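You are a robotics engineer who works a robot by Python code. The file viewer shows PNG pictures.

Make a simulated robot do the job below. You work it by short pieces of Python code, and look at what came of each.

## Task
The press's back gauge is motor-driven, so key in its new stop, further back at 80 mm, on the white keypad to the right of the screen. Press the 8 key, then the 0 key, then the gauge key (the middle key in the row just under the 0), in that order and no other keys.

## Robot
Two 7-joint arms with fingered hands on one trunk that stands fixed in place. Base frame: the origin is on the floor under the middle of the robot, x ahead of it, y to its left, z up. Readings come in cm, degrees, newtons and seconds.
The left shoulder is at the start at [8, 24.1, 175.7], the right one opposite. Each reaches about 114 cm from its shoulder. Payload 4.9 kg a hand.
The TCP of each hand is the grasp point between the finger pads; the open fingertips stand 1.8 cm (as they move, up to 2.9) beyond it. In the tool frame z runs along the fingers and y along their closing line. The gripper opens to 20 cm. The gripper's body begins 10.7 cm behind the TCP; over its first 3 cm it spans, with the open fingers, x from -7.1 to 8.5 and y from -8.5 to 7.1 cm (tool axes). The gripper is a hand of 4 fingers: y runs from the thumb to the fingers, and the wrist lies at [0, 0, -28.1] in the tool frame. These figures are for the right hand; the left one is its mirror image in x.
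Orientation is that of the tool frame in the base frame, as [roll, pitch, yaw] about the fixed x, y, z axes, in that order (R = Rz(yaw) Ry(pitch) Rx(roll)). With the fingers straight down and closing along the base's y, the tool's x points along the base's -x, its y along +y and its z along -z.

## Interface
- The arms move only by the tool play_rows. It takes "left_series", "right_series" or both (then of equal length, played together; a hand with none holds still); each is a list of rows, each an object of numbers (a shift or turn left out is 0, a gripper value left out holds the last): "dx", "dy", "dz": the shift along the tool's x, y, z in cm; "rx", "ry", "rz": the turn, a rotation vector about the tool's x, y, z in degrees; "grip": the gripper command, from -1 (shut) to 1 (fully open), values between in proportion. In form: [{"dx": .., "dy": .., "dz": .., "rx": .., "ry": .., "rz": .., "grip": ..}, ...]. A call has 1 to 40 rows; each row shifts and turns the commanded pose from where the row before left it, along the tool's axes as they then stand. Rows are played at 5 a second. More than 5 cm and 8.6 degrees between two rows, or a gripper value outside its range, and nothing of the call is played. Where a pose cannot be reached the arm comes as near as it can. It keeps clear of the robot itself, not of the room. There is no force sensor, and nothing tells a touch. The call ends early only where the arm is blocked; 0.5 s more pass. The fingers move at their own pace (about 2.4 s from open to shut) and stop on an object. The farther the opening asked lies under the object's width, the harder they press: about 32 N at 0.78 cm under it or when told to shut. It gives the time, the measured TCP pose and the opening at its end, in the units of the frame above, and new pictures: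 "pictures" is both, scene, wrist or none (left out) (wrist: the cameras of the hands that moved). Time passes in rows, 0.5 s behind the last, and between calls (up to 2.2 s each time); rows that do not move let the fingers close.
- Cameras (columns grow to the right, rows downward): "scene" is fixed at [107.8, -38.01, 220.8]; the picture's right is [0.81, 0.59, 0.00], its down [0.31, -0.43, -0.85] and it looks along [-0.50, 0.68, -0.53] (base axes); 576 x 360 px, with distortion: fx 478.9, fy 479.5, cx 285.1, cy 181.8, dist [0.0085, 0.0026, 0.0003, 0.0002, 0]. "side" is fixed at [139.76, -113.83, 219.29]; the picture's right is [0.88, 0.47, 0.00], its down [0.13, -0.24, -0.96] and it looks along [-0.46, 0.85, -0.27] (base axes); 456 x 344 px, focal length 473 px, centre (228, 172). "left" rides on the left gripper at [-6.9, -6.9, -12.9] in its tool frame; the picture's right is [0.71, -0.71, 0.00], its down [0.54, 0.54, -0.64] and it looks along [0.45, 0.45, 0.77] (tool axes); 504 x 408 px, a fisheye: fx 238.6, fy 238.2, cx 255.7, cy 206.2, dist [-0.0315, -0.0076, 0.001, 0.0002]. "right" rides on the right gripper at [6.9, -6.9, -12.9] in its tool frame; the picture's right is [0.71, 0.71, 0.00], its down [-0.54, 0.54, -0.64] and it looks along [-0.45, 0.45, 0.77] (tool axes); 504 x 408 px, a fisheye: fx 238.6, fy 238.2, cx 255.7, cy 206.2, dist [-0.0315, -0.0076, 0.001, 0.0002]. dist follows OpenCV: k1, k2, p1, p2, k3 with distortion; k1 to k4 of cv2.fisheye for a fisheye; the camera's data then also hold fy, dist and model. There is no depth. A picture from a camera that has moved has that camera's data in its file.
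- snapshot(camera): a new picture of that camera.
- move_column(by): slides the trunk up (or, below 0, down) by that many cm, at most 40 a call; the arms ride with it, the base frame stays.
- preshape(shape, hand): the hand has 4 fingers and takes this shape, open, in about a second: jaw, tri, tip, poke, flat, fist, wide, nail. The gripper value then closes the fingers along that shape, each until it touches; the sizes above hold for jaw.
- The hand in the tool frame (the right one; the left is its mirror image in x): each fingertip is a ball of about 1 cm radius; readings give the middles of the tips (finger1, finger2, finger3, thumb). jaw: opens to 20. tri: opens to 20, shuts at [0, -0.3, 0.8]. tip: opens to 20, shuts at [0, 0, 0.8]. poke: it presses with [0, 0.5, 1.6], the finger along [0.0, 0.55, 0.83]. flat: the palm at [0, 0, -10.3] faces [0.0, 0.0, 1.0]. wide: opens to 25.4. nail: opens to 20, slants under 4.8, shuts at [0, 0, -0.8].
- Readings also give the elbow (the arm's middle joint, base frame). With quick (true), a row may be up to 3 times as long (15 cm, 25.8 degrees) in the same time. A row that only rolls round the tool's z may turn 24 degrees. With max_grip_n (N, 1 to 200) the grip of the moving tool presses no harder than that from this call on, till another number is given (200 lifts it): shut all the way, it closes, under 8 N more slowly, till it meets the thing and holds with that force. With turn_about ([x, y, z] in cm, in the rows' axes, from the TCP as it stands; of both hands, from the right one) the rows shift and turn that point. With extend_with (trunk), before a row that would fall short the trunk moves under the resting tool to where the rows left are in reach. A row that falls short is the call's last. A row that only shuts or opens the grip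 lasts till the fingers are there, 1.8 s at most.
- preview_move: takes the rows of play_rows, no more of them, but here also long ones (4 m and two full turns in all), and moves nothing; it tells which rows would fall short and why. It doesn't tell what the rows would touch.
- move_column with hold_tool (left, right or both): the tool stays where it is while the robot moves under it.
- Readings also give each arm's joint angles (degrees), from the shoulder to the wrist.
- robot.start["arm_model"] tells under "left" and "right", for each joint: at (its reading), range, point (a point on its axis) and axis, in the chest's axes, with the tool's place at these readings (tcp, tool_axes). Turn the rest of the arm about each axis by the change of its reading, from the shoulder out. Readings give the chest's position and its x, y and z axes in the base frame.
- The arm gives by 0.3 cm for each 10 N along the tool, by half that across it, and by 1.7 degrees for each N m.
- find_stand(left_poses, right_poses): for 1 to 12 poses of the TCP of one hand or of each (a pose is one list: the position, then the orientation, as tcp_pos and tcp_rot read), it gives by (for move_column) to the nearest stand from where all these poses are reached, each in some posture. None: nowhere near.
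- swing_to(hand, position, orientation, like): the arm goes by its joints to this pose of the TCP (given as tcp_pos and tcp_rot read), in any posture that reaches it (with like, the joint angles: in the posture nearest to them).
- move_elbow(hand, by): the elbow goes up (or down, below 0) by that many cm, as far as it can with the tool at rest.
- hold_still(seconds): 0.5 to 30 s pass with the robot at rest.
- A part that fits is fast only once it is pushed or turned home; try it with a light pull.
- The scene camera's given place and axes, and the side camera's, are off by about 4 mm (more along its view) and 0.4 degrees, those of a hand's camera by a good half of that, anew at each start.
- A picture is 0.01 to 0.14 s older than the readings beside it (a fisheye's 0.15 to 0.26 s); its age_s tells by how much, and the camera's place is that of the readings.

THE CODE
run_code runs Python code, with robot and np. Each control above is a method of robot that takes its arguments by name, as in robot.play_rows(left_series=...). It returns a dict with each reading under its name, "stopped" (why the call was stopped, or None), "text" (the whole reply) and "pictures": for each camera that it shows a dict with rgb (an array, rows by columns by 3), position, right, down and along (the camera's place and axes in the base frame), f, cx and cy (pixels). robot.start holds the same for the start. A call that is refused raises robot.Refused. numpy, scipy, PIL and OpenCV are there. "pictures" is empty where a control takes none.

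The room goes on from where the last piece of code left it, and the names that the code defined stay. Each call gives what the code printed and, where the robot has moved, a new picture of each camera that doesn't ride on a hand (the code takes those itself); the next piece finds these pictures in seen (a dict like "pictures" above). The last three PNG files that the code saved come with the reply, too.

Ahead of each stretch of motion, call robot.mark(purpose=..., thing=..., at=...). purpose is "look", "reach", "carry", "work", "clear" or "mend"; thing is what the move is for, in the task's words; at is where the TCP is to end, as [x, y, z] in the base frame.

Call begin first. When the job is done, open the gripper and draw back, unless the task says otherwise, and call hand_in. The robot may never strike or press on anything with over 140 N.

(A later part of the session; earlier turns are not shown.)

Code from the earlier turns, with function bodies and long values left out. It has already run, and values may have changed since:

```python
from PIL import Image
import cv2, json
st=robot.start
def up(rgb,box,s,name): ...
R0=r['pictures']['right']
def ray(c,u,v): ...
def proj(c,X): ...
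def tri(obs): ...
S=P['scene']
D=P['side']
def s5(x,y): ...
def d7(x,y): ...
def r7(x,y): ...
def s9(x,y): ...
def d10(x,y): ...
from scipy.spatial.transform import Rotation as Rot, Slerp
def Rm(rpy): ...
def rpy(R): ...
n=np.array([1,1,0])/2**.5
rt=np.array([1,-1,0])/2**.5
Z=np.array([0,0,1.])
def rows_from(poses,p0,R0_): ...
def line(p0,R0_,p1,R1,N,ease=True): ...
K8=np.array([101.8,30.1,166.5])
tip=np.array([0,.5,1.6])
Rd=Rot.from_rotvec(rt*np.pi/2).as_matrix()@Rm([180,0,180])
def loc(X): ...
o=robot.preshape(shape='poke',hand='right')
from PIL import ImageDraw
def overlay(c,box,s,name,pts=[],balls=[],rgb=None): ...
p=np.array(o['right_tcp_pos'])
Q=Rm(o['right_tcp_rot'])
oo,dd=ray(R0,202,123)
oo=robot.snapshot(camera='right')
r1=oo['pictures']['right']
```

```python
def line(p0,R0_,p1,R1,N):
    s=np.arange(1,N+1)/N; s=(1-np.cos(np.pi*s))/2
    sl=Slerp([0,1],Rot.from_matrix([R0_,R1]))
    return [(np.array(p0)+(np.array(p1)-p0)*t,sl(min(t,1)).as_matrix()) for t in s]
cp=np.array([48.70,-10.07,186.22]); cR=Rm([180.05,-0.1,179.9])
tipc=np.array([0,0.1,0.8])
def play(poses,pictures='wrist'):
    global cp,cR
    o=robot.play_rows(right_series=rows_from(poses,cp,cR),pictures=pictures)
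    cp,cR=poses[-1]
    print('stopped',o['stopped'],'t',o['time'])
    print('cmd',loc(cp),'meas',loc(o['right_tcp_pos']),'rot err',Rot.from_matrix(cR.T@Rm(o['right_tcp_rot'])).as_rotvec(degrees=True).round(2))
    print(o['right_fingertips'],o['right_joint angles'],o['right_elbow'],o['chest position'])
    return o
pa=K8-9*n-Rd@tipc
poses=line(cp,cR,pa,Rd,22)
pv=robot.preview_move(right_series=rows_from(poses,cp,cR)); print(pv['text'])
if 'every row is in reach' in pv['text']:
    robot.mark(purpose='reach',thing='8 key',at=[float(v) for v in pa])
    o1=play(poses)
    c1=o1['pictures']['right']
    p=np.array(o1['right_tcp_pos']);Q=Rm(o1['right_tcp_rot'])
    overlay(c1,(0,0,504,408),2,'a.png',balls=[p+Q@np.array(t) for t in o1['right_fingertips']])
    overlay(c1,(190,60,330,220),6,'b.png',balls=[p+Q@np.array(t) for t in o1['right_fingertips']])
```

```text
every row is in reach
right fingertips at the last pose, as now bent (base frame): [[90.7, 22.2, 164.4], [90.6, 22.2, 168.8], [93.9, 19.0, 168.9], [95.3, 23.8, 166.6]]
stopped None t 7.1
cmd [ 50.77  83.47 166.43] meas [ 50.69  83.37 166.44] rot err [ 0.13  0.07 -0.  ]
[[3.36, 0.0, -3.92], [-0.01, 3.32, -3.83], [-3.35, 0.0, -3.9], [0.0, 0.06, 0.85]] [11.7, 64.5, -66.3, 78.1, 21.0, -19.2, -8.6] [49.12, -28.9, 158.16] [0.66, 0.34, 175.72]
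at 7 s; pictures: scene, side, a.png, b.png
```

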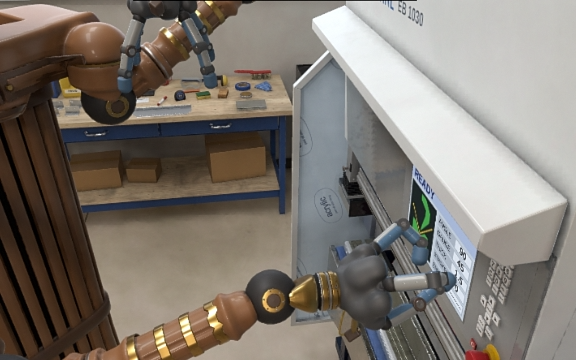

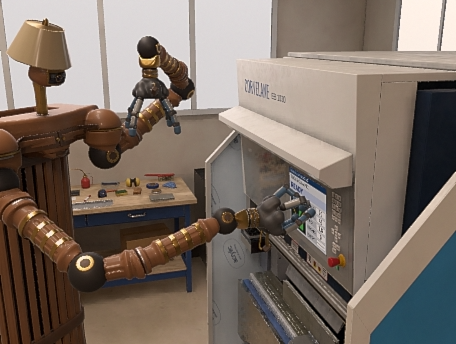

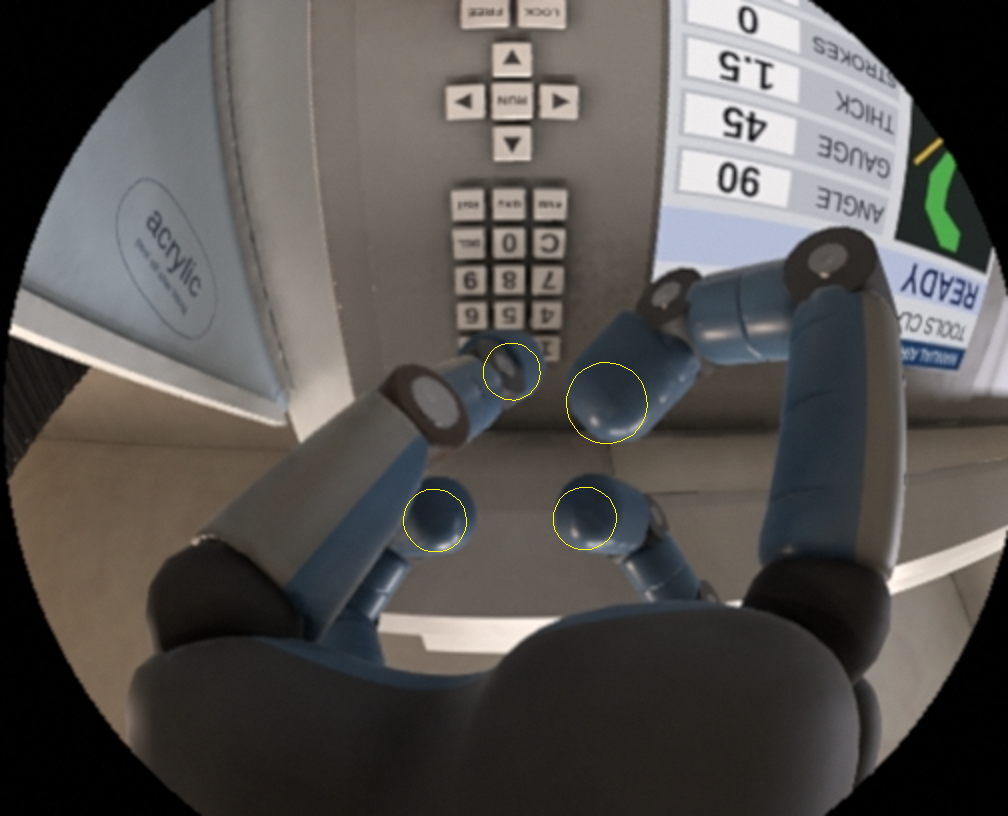

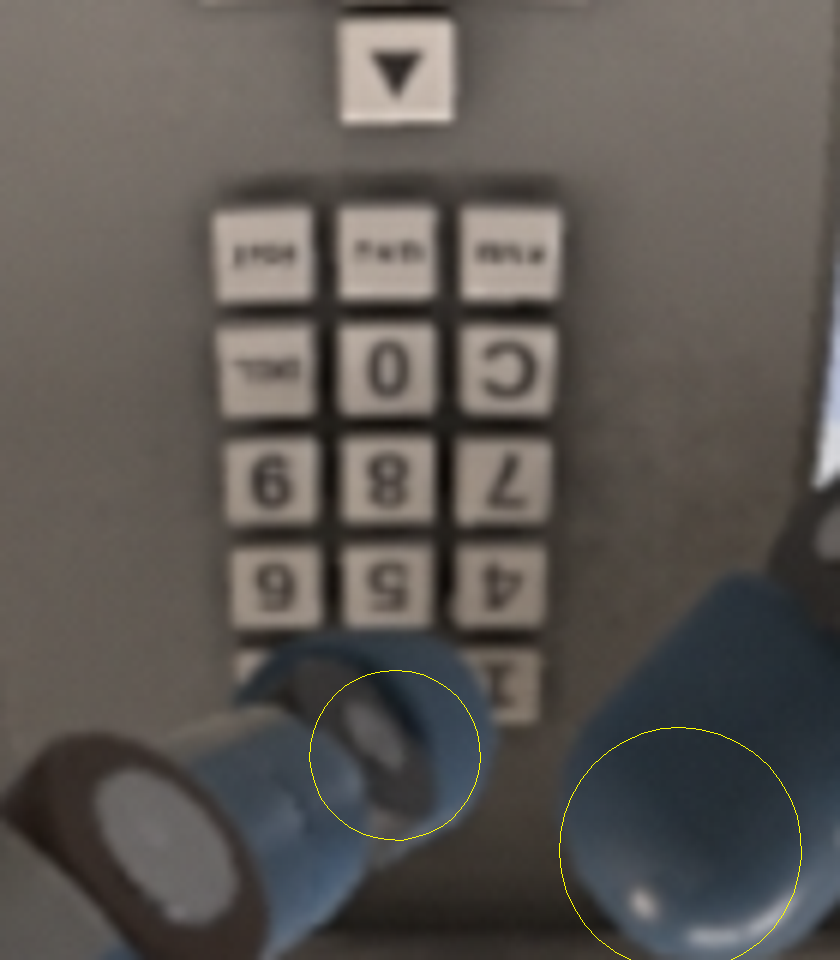

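```python
S1=seen['scene'];D1=seen['side']
p1=np.array(o1['right_tcp_pos']);Q1=Rm(o1['right_tcp_rot'])
balls=[p1+Q1@np.array(t) for t in o1['right_fingertips']]
overlay(S1,(400,225,530,345),8,'a.png',balls=balls)
overlay(D1,(280,180,360,270),11,'b.png',balls=balls)
g=cv2.cvtColor(c1['rgb'],cv2.COLOR_RGB2GRAY).astype(np.float32)
s=8
G=cv2.resize(g,None,fx=s,fy=s,interpolation=cv2.INTER_CUBIC)
guess={'ANG':(275,102),'GAU':(254.5,102),'EDIT':(234,102),'C':(274,121.5),'0':(254.5,121.5),'DEL':(234.5,121.5),'7':(273.5,140),'8':(254.5,140),'9':(235,140),'4':(273,157.5),'5':(254.5,157.5),'6':(236,157.5),'up':(256,72),'run':(256,50.5),'down':(256,29.5),'left':(279.5,50.5),'right':(232.5,50.5)}
def edges(u,v,hw=8):
    U,V=int((u+.5)*s),int((v+.5)*s); out=[]
    W=int(6.5*s)
    px=G[V-W:V+W,:].mean(0); py=G[:,U-W:U+W].mean(1)
    for prof,c0 in((px,U),(py,V)):
        d=np.gradient(cv2.GaussianBlur(prof[None],(0,0),3)[0])
        lo=c0-int(10.8*s)+np.argmax(d[c0-int(10.8*s):c0-int(6*s)])
        hi=c0+int(6*s)+np.argmin(d[c0+int(6*s):c0+int(10.8*s)])
        out+= [(lo+.5)/s-.5,(hi+.5)/s-.5]
    return out
kc1={}
for k,(u,v) in guess.items():
    e=edges(u,v); kc1[k]=((e[0]+e[1])/2,(e[2]+e[3])/2); print(k,np.round(kc1[k],2),round(e[1]-e[0],1),round(e[3]-e[2],1))
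for k,(u,v) in kc1.items():
    oo,dd=ray(c1,u,v); print(k,loc(oo+dd*(93.3-oo@n)/(dd@n)))
```

```text
ANG [274.56 101.88] 16.5 15.4
GAU [254.   101.69] 16.1 15.2
EDIT [233.5  102.19] 16.4 15.5
C [274.06 121.38] 15.8 14.9
0 [254.   121.06] 16.1 15.5
DEL [234.12 121.5 ] 15.9 14.9
7 [273.31 139.88] 16.0 14.1
8 [254.31 139.44] 15.2 14.8
9 [235.06 139.81] 15.5 14.2
4 [272.81 157.12] 15.0 13.9
5 [254.25 157.19] 14.9 13.8
6 [235.62 157.44] 14.9 13.2
up [255.62  71.06] 18.6 17.5
run [255.62  50.06] 20.6 18.2
down [255.56  29.5 ] 19.2 17.1
left [278.88  50.56] 19.4 16.8
right [232.38  50.5 ] 19.4 16.9
ANG [ 48.79  93.3  162.83]
GAU [ 50.78  93.3  162.83]
EDIT [ 52.76  93.3  162.85]
C [ 48.78  93.3  164.91]
0 [ 50.79  93.3  164.9 ]
DEL [ 52.77  93.3  164.92]
7 [ 48.79  93.3  166.99]
8 [ 50.76  93.3  166.96]
9 [ 52.76  93.3  166.98]
4 [ 48.77  93.3  169.06]
5 [ 50.77  93.3  169.08]
6 [ 52.79  93.3  169.09]
up [ 50.62  93.3  159.7 ]
run [ 50.62  93.3  157.58]
down [ 50.63  93.3  155.49]
left [ 48.52  93.3  157.58]
right [ 52.73  93.3  157.57]
at 7 s; pictures: a.png, b.png
```

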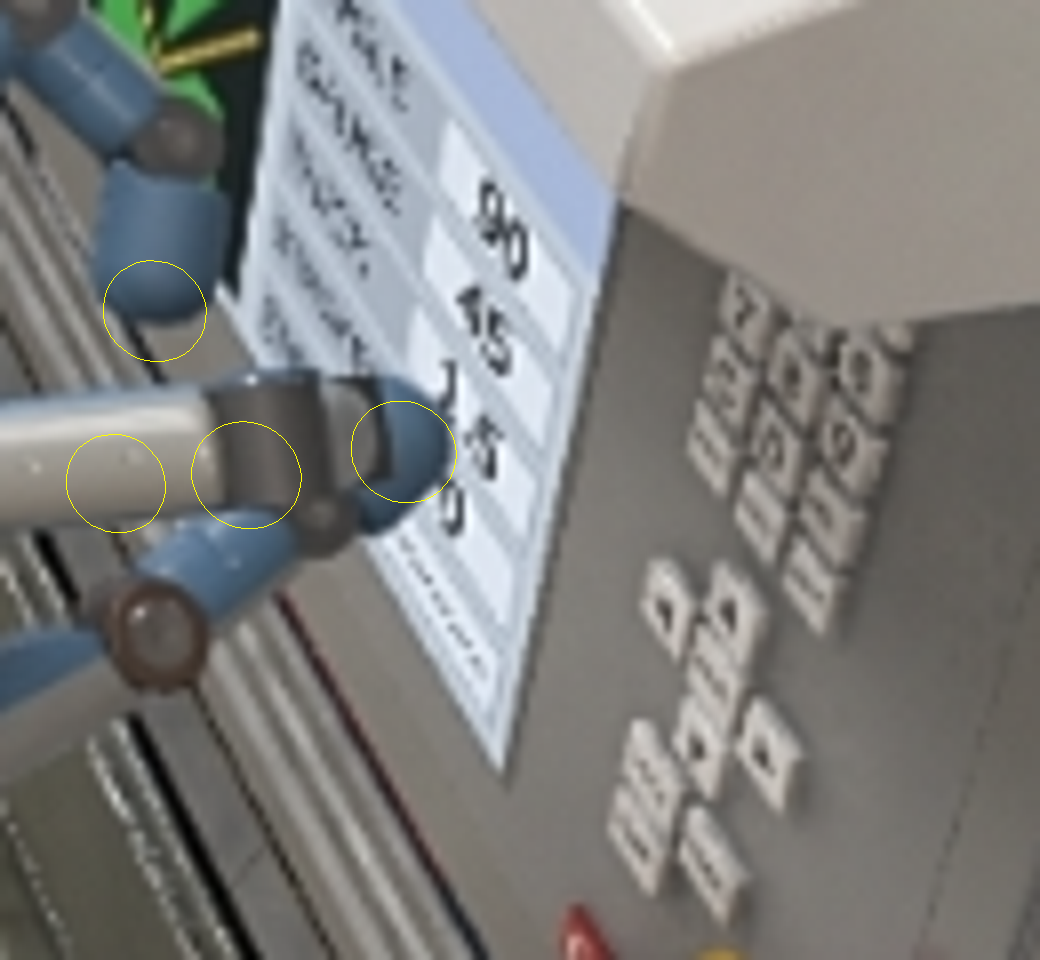

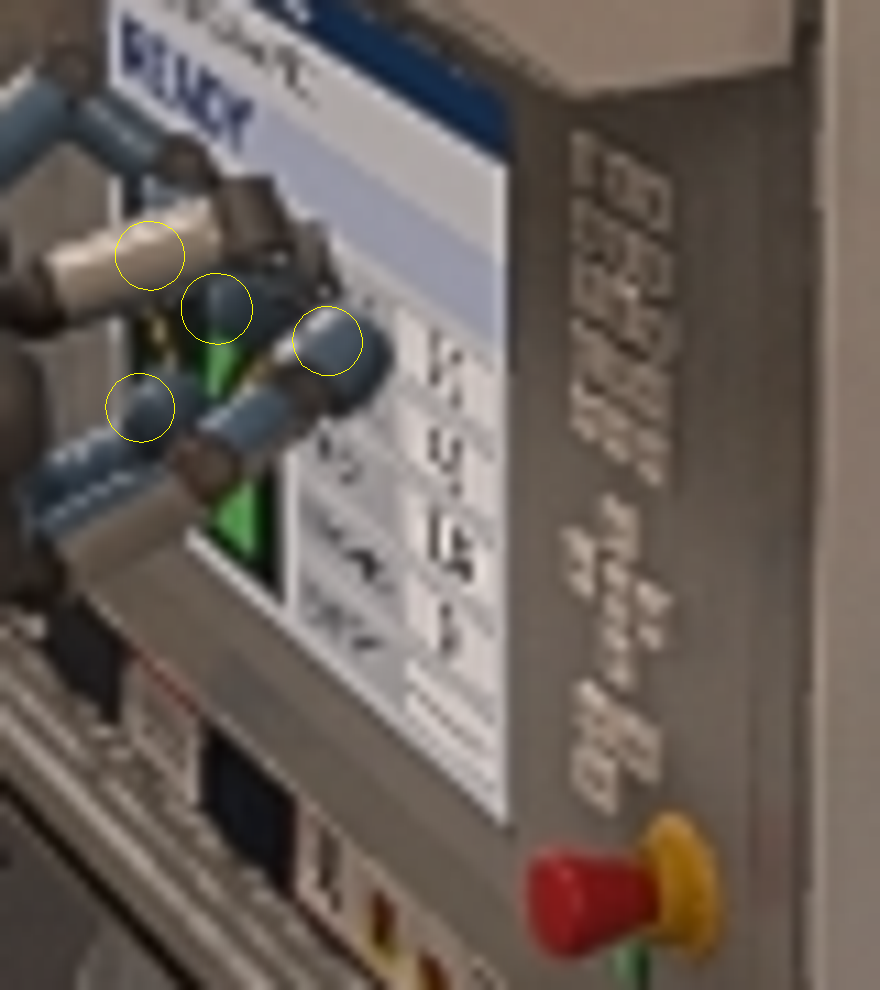

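```python
overlay(c1,(190,160,340,290),7,'a.png',balls=balls)
pS=np.array(st['right_tcp_pos']);QS=Rm(st['right_tcp_rot'])
overlay(R0,(60,40,460,330),3,'b.png',balls=[pS+QS@np.array(t) for t in st['right_fingertips']])
# rectified views of the panel
def rect(c,depth,l0=44,l1=57,z0=146,z1=173,s=30,tilt=0):
    L,Zz=np.meshgrid(l0+(np.arange(int((l1-l0)*s))+.5)/s,z1-(np.arange(int((z1-z0)*s))+.5)/s)
    X=L.reshape(-1,1)*rt+(depth+tilt*(Zz.reshape(-1,1)-165))*n+Zz.reshape(-1,1)*Z
    uv=proj(c,X).astype(np.float32).reshape(L.shape+(2,))
    return cv2.remap(c['rgb'],uv[...,0],uv[...,1],cv2.INTER_CUBIC)
Image.fromarray(np.hstack([rect(c,93.3) for c in (c1,R0,S,D)])).save('c.png')
```

```text
at 7 s; pictures: a.png, b.png, c.png
```

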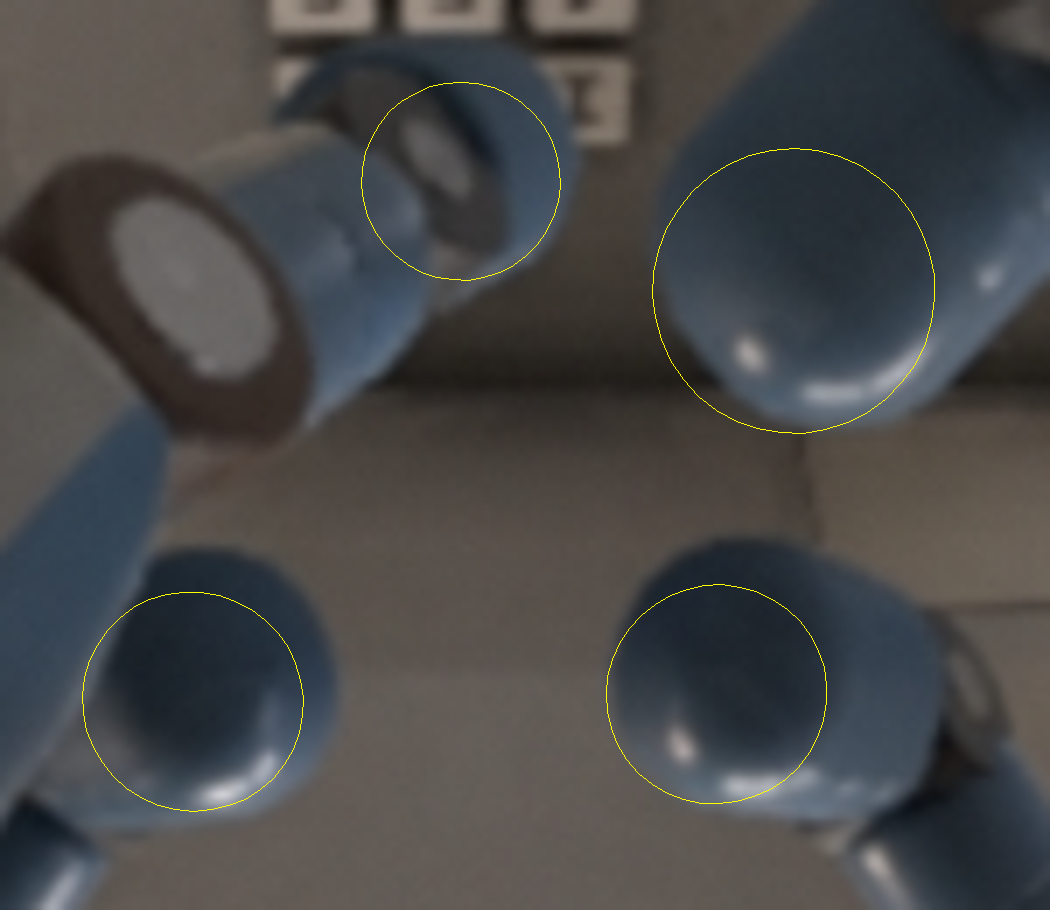

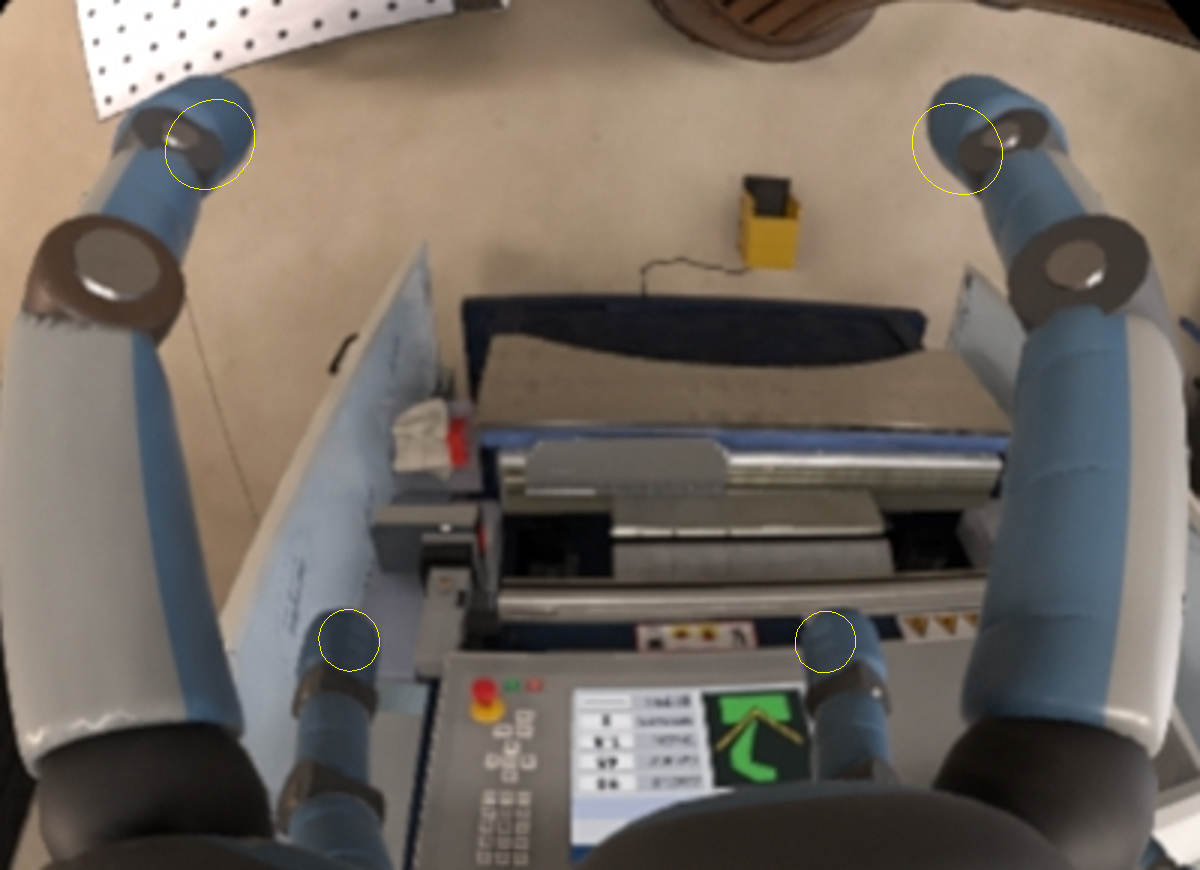

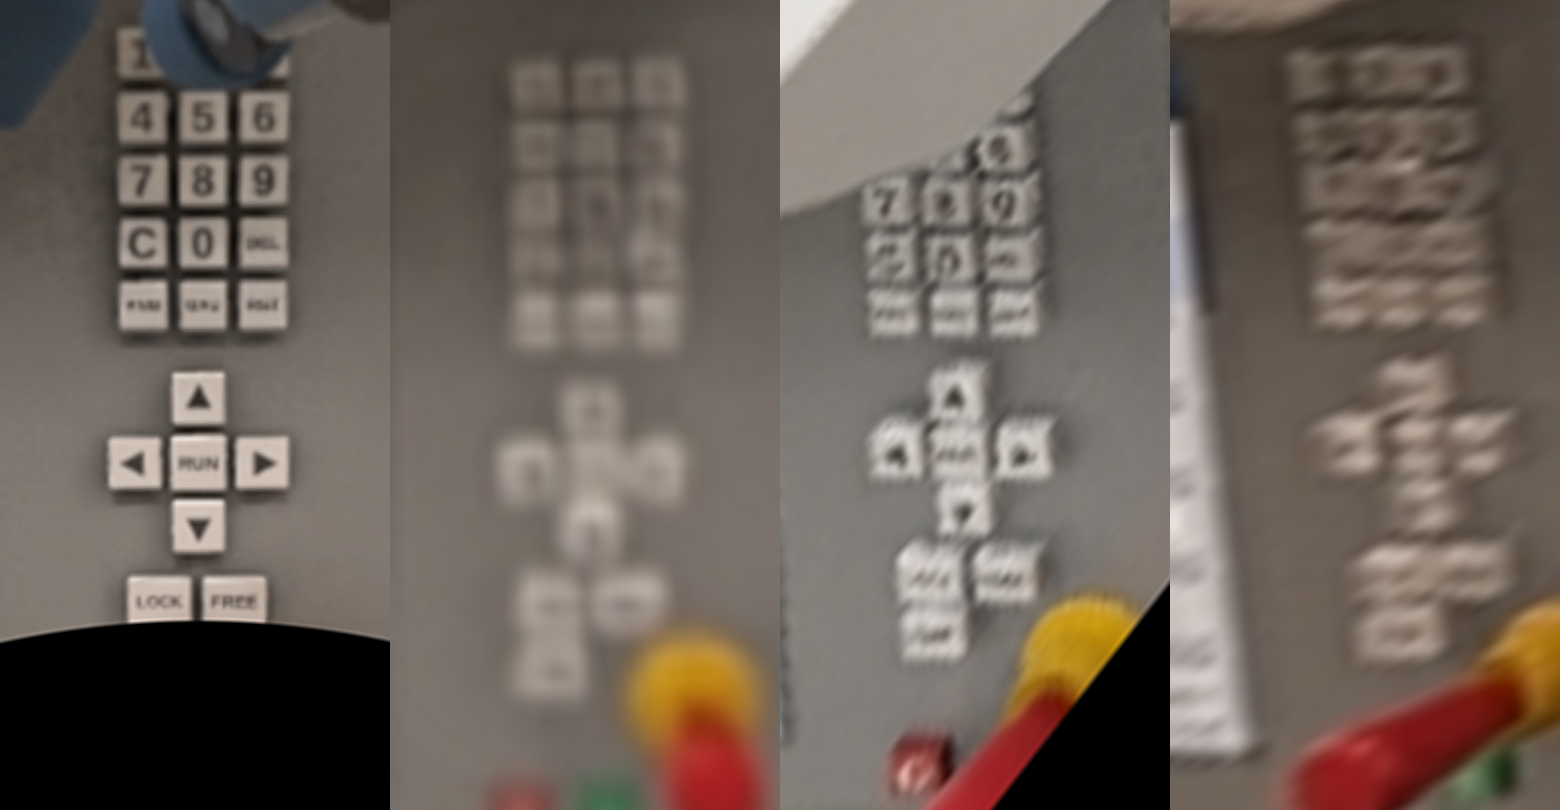

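```python
from scipy.optimize import least_squares
def unrect(c,x,y,off,depth=93.3):
    return proj(c,(44+(x-off)/30)*rt+depth*n+(173-y/30)*Z)[0]
oR={'2':(598,85),'5':(597,146),'8':(597,205),'0':(596,262),'GAU':(596,320),'ANG':(535,320),'EDIT':(657,320),'up':(591,410),'left':(527,470),'right':(655,470),'down':(591,527),'4':(537,146),'6':(659,146)}
oS={'7':(888,200),'8':(946,203),'9':(1005,203),'C':(890,256),'0':(950,257),'DEL':(1009,258),'ANG':(893,312),'GAU':(953,312),'EDIT':(1013,313),'up':(955,392),'left':(895,452),'run':(959,453),'right':(1023,454),'down':(963,512)}
oD={'ANG':(1340,303),'GAU':(1400,303),'EDIT':(1460,303),'up':(1413,385),'left':(1350,450),'right':(1476,450),'down':(1426,512),'5':(1382,133),'8':(1388,190)}
names=list(kc1)
obs=[('h',c1,k,np.array(v),0.25) for k,v in kc1.items()]
obs+=[('h',R0,k,unrect(R0,*v,390),0.4) for k,v in oR.items() if k in names]
obs+=[('s',S,k,unrect(S,*v,780),0.5) for k,v in oS.items()]
obs+=[('d',D,k,unrect(D,*v,1170),0.6) for k,v in oD.items()]
def adj(c,x):
    B=np.stack([c['right'],c['down'],c['along']],1); B2=B@Rot.from_rotvec(x[3:],degrees=True).as_matrix()
    d=dict(c); d['position']=np.array(c['position'])+B@x[:3]; d['right'],d['down'],d['along']=B2.T; return d
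vis=np.array([0,-0.1,0.65])
fixed=[('s',S1,p1+Q1@vis,np.array([400+387/8-.5,225+438/8-.5]),1.0),('d',D1,p1+Q1@vis,np.array([280+348/11-.5,180+355/11-.5]),1.0),
       ('s',S1,p1+Q1@np.array([0,3.42,-3.7]),np.array([400+160/8-.5,225+260/8-.5]),2.0)]
def camnom(p,Q):
    d=dict(c1); d['position']=p+Q@np.array([6.87,-6.87,-12.92])
    B=np.array([[.7071,.7071,0],[-.5417,.5417,-.6428],[-.4545,.4545,.7660]])
    d['right'],d['down'],d['along']=(Q@B.T).T; return d
def fit(obs,fixed,extra=None):
    hc=[]
    for ob in obs:
        if ob[0]=='h' and not any(ob[1] is c for c in hc): hc.append(ob[1])
    def unpack(x):
        cams={'h':x[:6],'s':x[6:12],'d':x[12:18]}; d0,tl,yw=x[18:21]
        L=x[21:21+2*len(names)].reshape(-1,2)
        X={k:l*rt+z*Z+(d0+tl*(z-165)+yw*(l-50.8))*n for k,(l,z) in zip(names,L)}
        return cams,X,x[21+2*len(names):].reshape(-1,6)
    def res(x):
        cams,X,pn=unpack(x); r=[]
        for t,c,k,uv,sg in obs:
            e=cams[t].copy()
            if t=='h': e=e+pn[[i for i,q in enumerate(hc) if q is c][0]]
            r+=list((proj(adj(c,e),X[k])[0]-uv)/sg)
        for t,c,P_,uv,sg in fixed: r+=list((proj(adj(c,cams[t]),P_)[0]-uv)/sg)
        r+=list(cams['h']/np.array([.15,.15,.2,.2,.2,.2]))+list(cams['s']/np.array([.3,.3,.6,.3,.3,.3]))+list(cams['d']/np.array([.3,.3,.6,.3,.3,.3]))
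        r+=list((pn/np.array([.05,.05,.05,.07,.07,.07])).ravel())+[x[20]/0.02]
        # symmetry of the hand in its own camera
        cn=adj(camnom(np.zeros(3),np.eye(3)),cams['h'])
        r+=[(proj(cn,np.array([[0,3.35,-3.9],[-3.35,0,-3.9]]))[:,0].mean()-257.3)/.5,(proj(cn,np.array([[11,0,.8],[0,-11,.8]]))[:,0].mean()-256.7)/.5]
        if extra: r+=extra(cams,cn)
        return np.array(r)
    L0=[]
    for k in names:
        oo,dd=ray(c1,*kc1[k]); q=loc(oo+dd*(93.3-oo@n)/(dd@n)); L0+=[q[0],q[2]]
    x0=np.r_[np.zeros(18),93.3,-.07,0,L0,np.zeros(6*len(hc))]
    f=least_squares(res,x0); cams,X,pn=unpack(f.x); sd=np.sqrt(np.diag(np.linalg.inv(f.jac.T@f.jac)))
    print('chi2',2*f.cost,len(f.fun)-len(x0)); print({k:v.round(2) for k,v in cams.items()}); print('plane',f.x[18:21].round(3),sd[18:21].round(3))
    for k in ['7','8','9','0','GAU','5']:
        i=names.index(k); print(k,loc(X[k]),sd[21+2*i:23+2*i].round(2))
    return cams,X
cams,KX=fit(obs,fixed)
```

```text
chi2 14.238475655171206 76
{'h': array([-0.09,  0.05,  0.03, -0.12,  0.02,  0.05]), 's': array([-0.06,  0.04, -0.18, -0.39,  0.05, -0.04]), 'd': array([-0.08, -0.01,  0.18,  0.06, -0.25,  0.04])}
plane [ 9.2702e+01 -6.4000e-02 -1.0000e-03] [0.123 0.007 0.011]
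7 [ 48.93  92.59 166.79] [0.07 0.13]
8 [ 50.85  92.59 166.75] [0.07 0.13]
9 [ 52.79  92.59 166.77] [0.07 0.13]
0 [ 50.87  92.71 164.8 ] [0.07 0.13]
GAU [ 50.86  92.84 162.82] [0.07 0.13]
5 [ 50.86  92.46 168.75] [0.07 0.13]
at 7 s; pictures: none, as the robot has not moved
```

```python
Sa,Da=adj(S,cams['s']),adj(D,cams['d'])
for nm,a,b in [('hood mid bot',(515,576),(437,270)),('hood front bot',(388,497),(345,200)),('hood back bot',(745,550),(575,248))]:
    X,e=tri([(Sa,)+s5(*a)[1:],(Da,)+d7(*b)[1:]]); print(nm,loc(X),e)
nn=n+0.064*Z; nn/=np.linalg.norm(nn)
Rp=Rot.from_rotvec(rt*np.arctan(0.064)).as_matrix()@Rd; print(Rp[:,2],nn)
touch=np.array([0,0.0,1.82])
pb=KX['8']-1.5*nn-Rp@touch
poses=line(cp,cR,pb,Rp,6)
robot.mark(purpose='reach',thing='8 key',at=[float(v) for v in pb])
o2=play(poses)
c2=o2['pictures']['right']
p2=np.array(o2['right_tcp_pos']);Q2=Rm(o2['right_tcp_rot'])
balls=[p2+Q2@np.array(t) for t in o2['right_fingertips']]
overlay(adj(c2,cams['h']),(190,80,330,220),7,'a.png',balls=balls[3:],pts=list(KX.values()))
S2=robot.snapshot(camera='scene')['pictures']['scene'];D2=robot.snapshot(camera='side')['pictures']['side']
overlay(adj(S2,cams['s']),(440,225,530,325),10,'b.png',balls=balls[3:],pts=list(KX.values()))
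overlay(adj(D2,cams['d']),(295,175,360,250),13,'c.png',balls=balls[3:],pts=list(KX.values()))
```

```text
hood mid bot [ 59.28  85.97 176.64] [array([ 0.5, -0. ]), array([-0.2,  0. ])]
hood front bot [ 59.56  81.32 180.22] [array([ 0.4, -0. ]), array([-0.2,  0. ])]
hood back bot [ 59.78  92.24 177.19] [array([ 0.6, -0.1]), array([-0.2,  0.1])]
[0.70566306 0.70566306 0.06386933] [0.70566306 0.70566306 0.06386933]
stopped None t 8.6
cmd [ 50.85  89.28 166.54] meas [ 50.66  89.05 166.74] rot err [-0.01  0.22 -0.4 ]
[[3.36, 0.0, -3.92], [-0.01, 3.32, -3.83], [-3.35, 0.0, -3.9], [0.0, 0.06, 0.85]] [2.9, 66.2, -62.3, 63.3, 18.7, -9.6, -9.1] [49.96, -22.44, 159.22] [0.69, 0.39, 175.72]
at 9 s; pictures: scene, side, a.png, b.png, c.png
```

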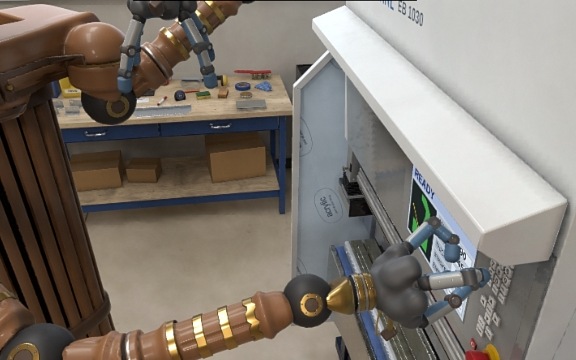

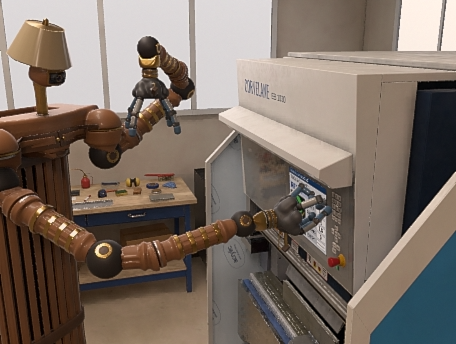

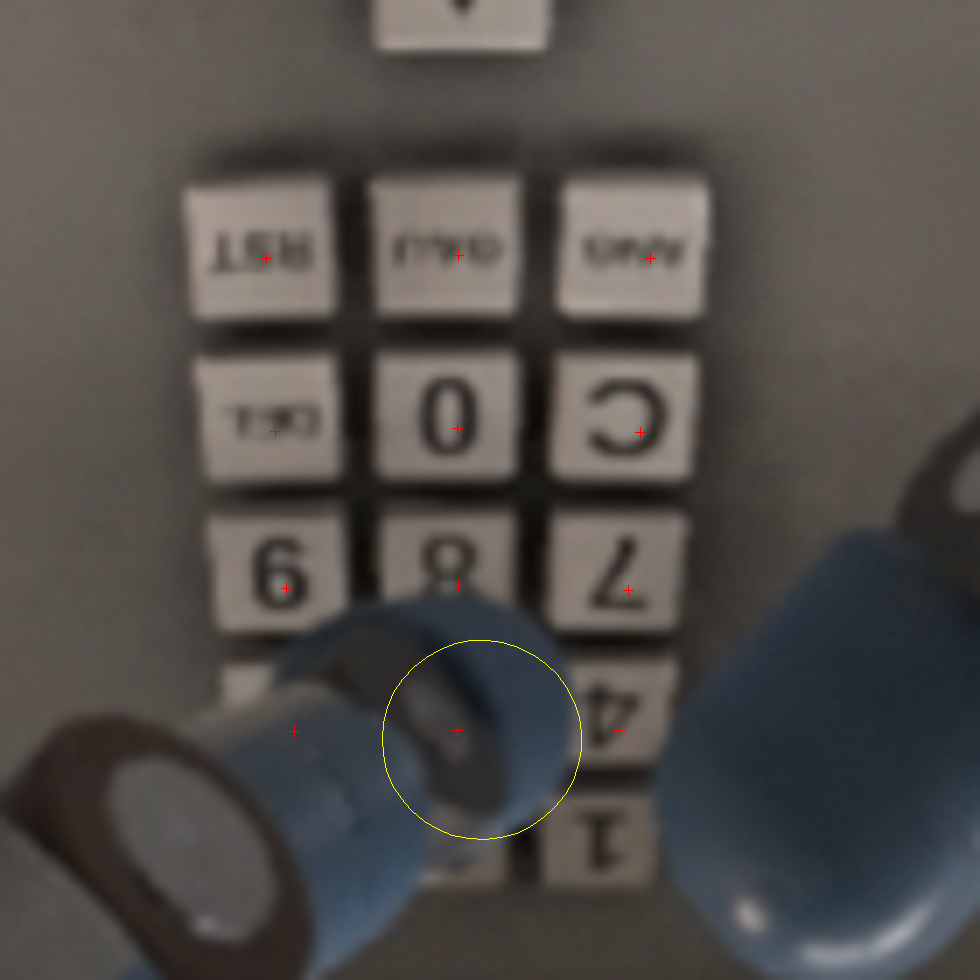

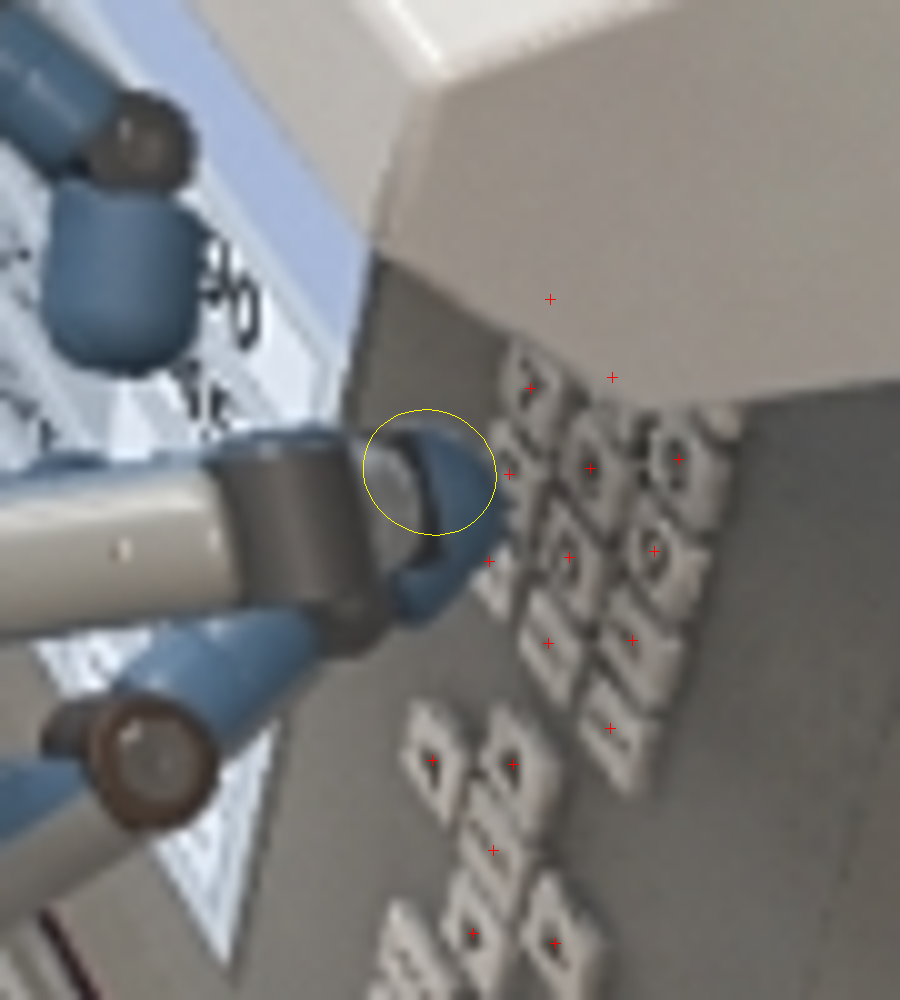

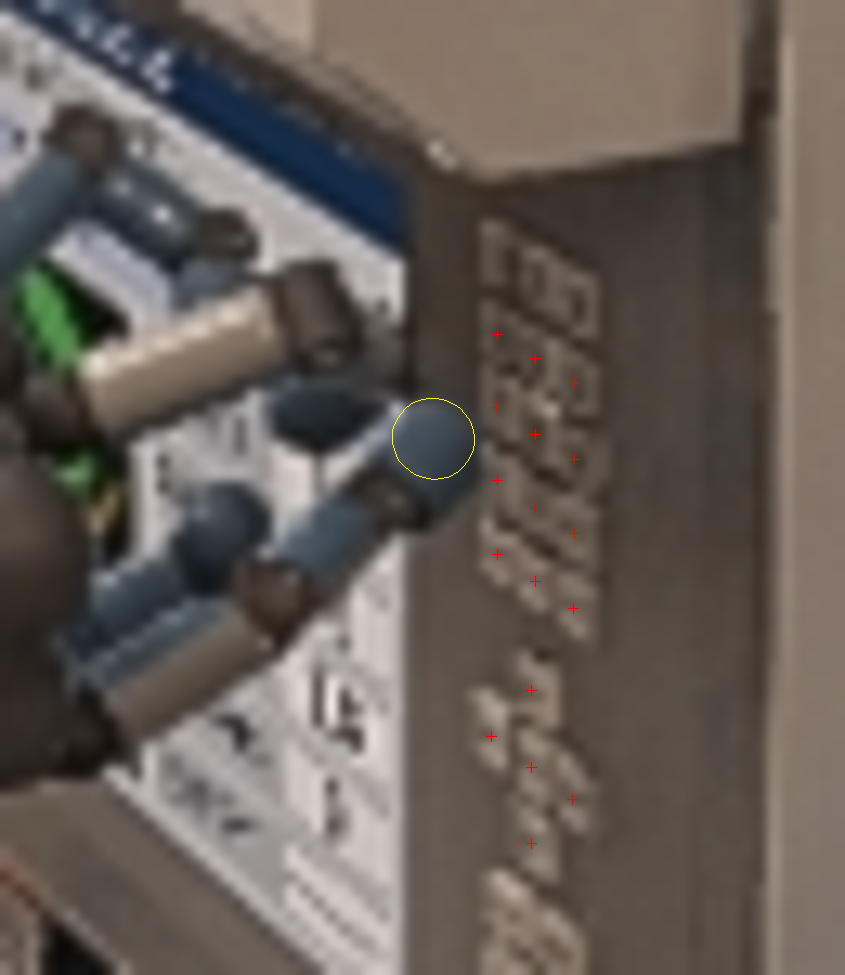

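```python
c3=robot.snapshot(camera='right')['pictures']['right']
print(loc(c2['position']),loc(c3['position']),loc(camnom(cp,cR)['position']),loc(camnom(p2,Q2)['position']),c3['age_s'])
print(c2['along'],c3['along'],camnom(cp,cR)['along'])
def keycentres(c,guess,hwx,hwy):
    g=cv2.cvtColor(c['rgb'],cv2.COLOR_RGB2GRAY).astype(np.float32); s=8
    G=cv2.resize(g,None,fx=s,fy=s,interpolation=cv2.INTER_CUBIC); out={}
    for k,(u,v) in guess.items():
        U,V=int((u+.5)*s),int((v+.5)*s); W=int(6*s); e=[]
        for prof,c0,hw in((G[V-W:V+W,:].mean(0),U,hwx),(G[:,U-W:U+W].mean(1),V,hwy)):
            d=np.gradient(cv2.GaussianBlur(prof[None],(0,0),3)[0]); a,b=int((hw+3)*s),int((hw-3)*s)
            lo=c0-a+np.argmax(d[c0-a:c0-b]); hi=c0+b+np.argmin(d[c0+b:c0+a]); e+=[(lo+.5)/s-.5,(hi+.5)/s-.5]
        out[k]=np.array([(e[0]+e[1])/2,(e[2]+e[3])/2])
    return out
ks=['ANG','GAU','EDIT','C','0','DEL','7','9','up']
gs={k:proj(adj(c2,cams['h']),KX[k])[0]+[-1.4,-1.1] for k in ks}
k2=keycentres(c2,gs,10.2,9.5);k3=keycentres(c3,gs,10.2,9.5)
for k in ks: print(k,k2[k].round(1),k3[k].round(1),proj(adj(c3,cams['h']),KX[k])[0].round(1),proj(adj(camnom(cp,cR),cams['h']),KX[k])[0].round(1))
def handpose(kc,p,Q,KX):
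    def res(x):
        c=adj(camnom(p+x[:3],Rot.from_rotvec(x[3:],degrees=True).as_matrix()@Q),cams['h'])
        return np.r_[np.concatenate([(proj(c,KX[k])[0]-uv)/.3 for k,uv in kc.items()]),x[:3]/.3,x[3:]/.3]
    f=least_squares(res,np.zeros(6)); return p+f.x[:3],f.x[3:].round(2),round(2*f.cost,1)
ks.remove('up')
for kk in (k2,k3):
    q,w,c_=handpose({k:kk[k] for k in ks},cp,cR,KX); print(loc(q),w,c_,'cmd',loc(cp))
up(c3['rgb'][::-1,::-1].copy(),(0,0,504,408),2,'a.png')
```

```text
[ 50.76  76.84 156.34] [ 50.76  76.84 156.34] [ 50.85  77.   156.02] [ 50.76  76.75 156.25] 0.248
[0.5099 0.515  0.689 ] [0.5099 0.515  0.689 ] [0.51150929 0.51150929 0.69037163]
ANG [279.9 115.4] [279.9 115.4] [282.4 116.4] [284.1 120.8]
GAU [253.5 114.7] [253.5 114.6] [255. 116.] [256.7 120.4]
EDIT [226.9 115.4] [226.9 115.4] [227.6 116.5] [229.3 120.9]
C [278.5 139.1] [278.4 139.1] [280.9 141.3] [282.6 145.4]
0 [253.1 139.1] [253.2 139.1] [254.8 140.7] [256.6 145. ]
DEL [228.1 139.4] [228.1 139.5] [228.9 141.1] [230.7 145.4]
7 [277.4 161.2] [277.4 161.2] [279.2 163.8] [280.9 167.8]
9 [229.6 161.6] [229.6 161.6] [230.5 163.5] [232.3 167.6]
up [255.8  74.7] [255.8  74.7] [257.5  75. ] [259.2  79.4]
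[ 50.6   88.63 166.72] [-0.07 -0.02  0.1 ] 11.4 cmd [ 50.85  89.28 166.54]
[ 50.6   88.63 166.72] [-0.07 -0.02  0.1 ] 11.5 cmd [ 50.85  89.28 166.54]
at 9 s; pictures: a.png
```

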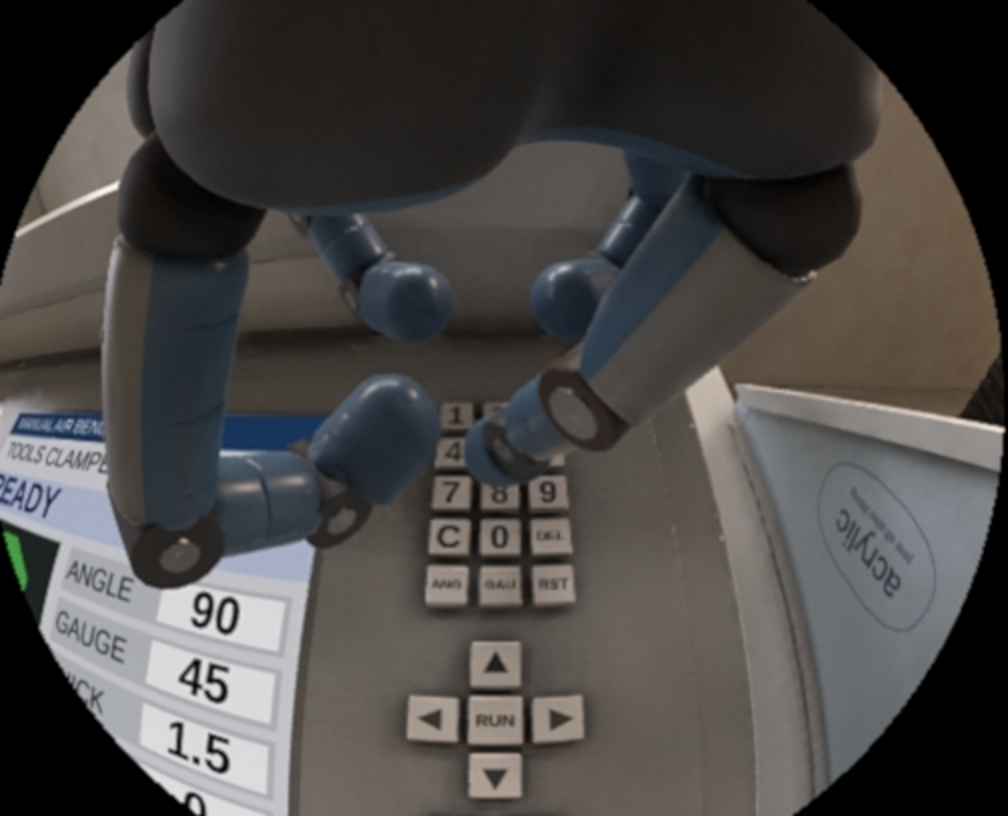

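```python
o3=robot.hold_still(seconds=0.5)
p3=np.array(o3['right_tcp_pos']);Q3=Rm(o3['right_tcp_rot'])
print(o3['time'],'cmd',loc(cp),'meas',loc(p3),Rot.from_matrix(cR.T@Q3).as_rotvec(degrees=True).round(2),o3['right_fingertips'],o3['chest position'])
c3=robot.snapshot(camera='right')['pictures']['right']
print(loc(c3['position']),loc(camnom(cp,cR)['position']),loc(camnom(p3,Q3)['position']))
gs={k:proj(adj(c3,cams['h']),KX[k])[0]+[-1,-1] for k in ks}
k3=keycentres(c3,gs,10.2,9.5)
for k in ks: print(k,k2[k].round(1),k3[k].round(1),proj(adj(c3,cams['h']),KX[k])[0].round(1))
q,w,c_=handpose(k3,cp,cR,KX); print(loc(q),w,c_,'cmd',loc(cp))
balls=[p3+Q3@np.array(t) for t in o3['right_fingertips']]
overlay(adj(c3,cams['h']),(190,80,330,220),7,'a.png',balls=balls[3:],pts=list(KX.values()))
```

```text
9.1 cmd [ 50.85  89.28 166.54] meas [ 50.66  89.02 166.79] [ 0.13  0.06 -0.21] [[3.36, 0.0, -3.92], [-0.01, 3.32, -3.83], [-3.35, 0.0, -3.9], [0.0, 0.06, 0.85]] [0.67, 0.38, 175.73]
[ 50.74  76.82 156.38] [ 50.85  77.   156.02] [ 50.69  76.72 156.3 ]
ANG [279.9 115.4] [281.6 115.3] [282.5 115.6]
GAU [253.5 114.7] [254.4 114.6] [255.2 115.1]
EDIT [226.9 115.4] [227.3 114.9] [227.8 115.6]
C [278.5 139.1] [280.3 139.9] [281.1 140.5]
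0 [253.1 139.1] [254.5 139.4] [255.  139.9]
DEL [228.1 139.4] [228.6 139.7] [229.  140.3]
7 [277.4 161.2] [278.8 162.4] [279.4 163.1]
9 [229.6 161.6] [230.  162.4] [230.6 162.7]
[ 50.67  89.03 166.9 ] [-0.18 -0.08 -0.04] 6.7 cmd [ 50.85  89.28 166.54]
at 9 s; pictures: scene, side, a.png
```

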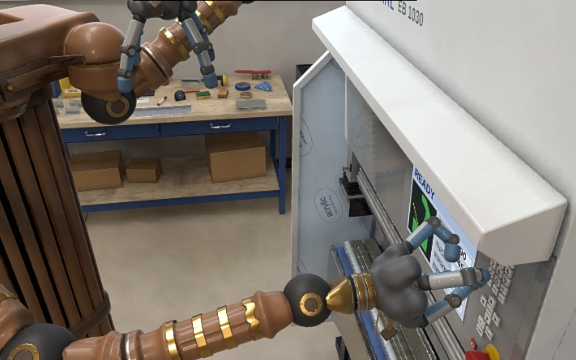

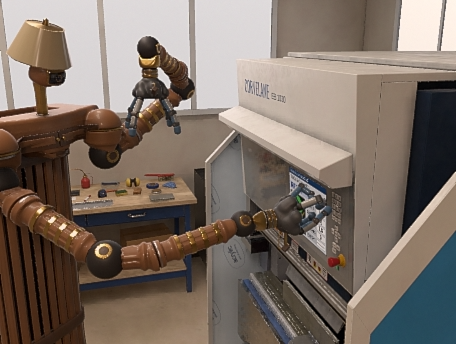

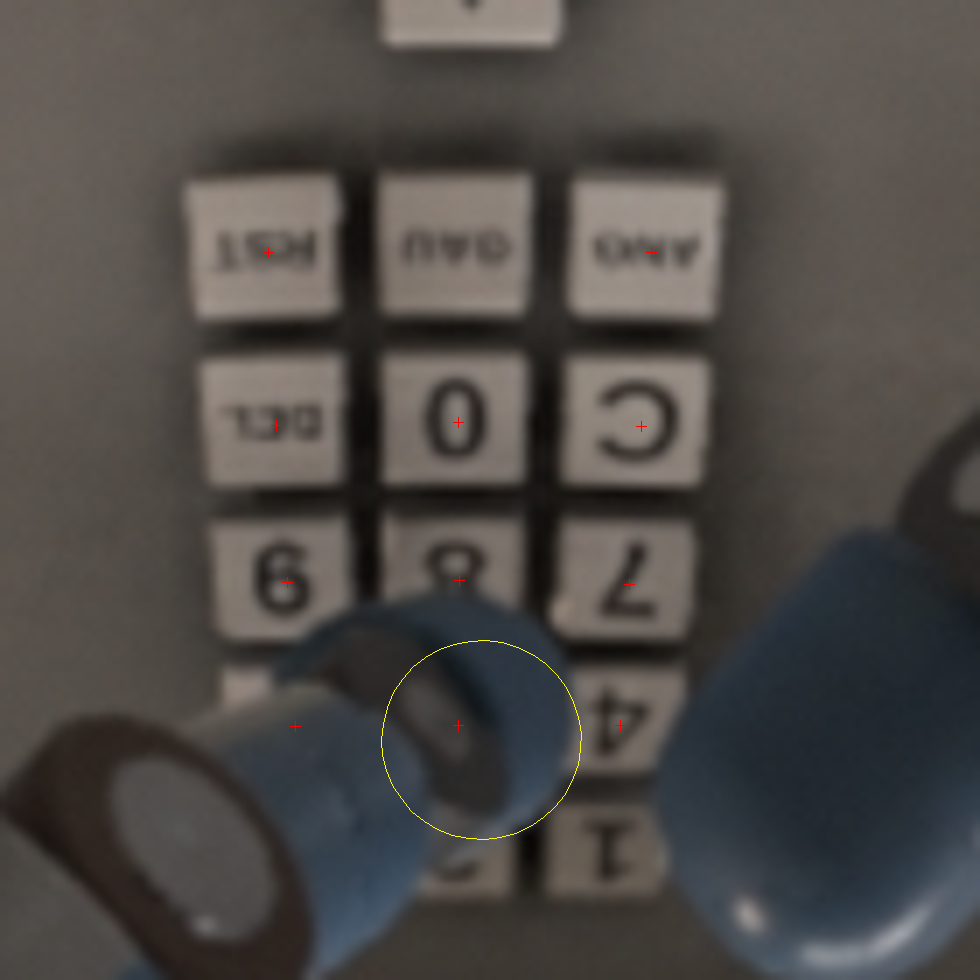

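```python
key='right fingertips at the last pose, as now bent (base frame)'
rng=np.random.default_rng(0); E=[]
for i in range(12):
    d=rng.uniform(-.5,.5,3)
    pv=robot.preview_move(right_series=[dict(dx=float(d[0]),dy=float(d[1]),dz=float(d[2]))])
    E.append(np.mean([np.array(a)-cR@(np.array(t)+d) for a,t in zip(pv[key],o3['right_fingertips'])],0))
print(loc(np.mean(E,0)),np.std(E,0).round(3),'cmd',loc(cp),'meas',loc(p3))
```

```text
[ 50.7   89.2  166.67] [0.017 0.011 0.022] cmd [ 50.85  89.28 166.54] meas [ 50.66  89.02 166.79]
at 9 s; pictures: scene, side
```

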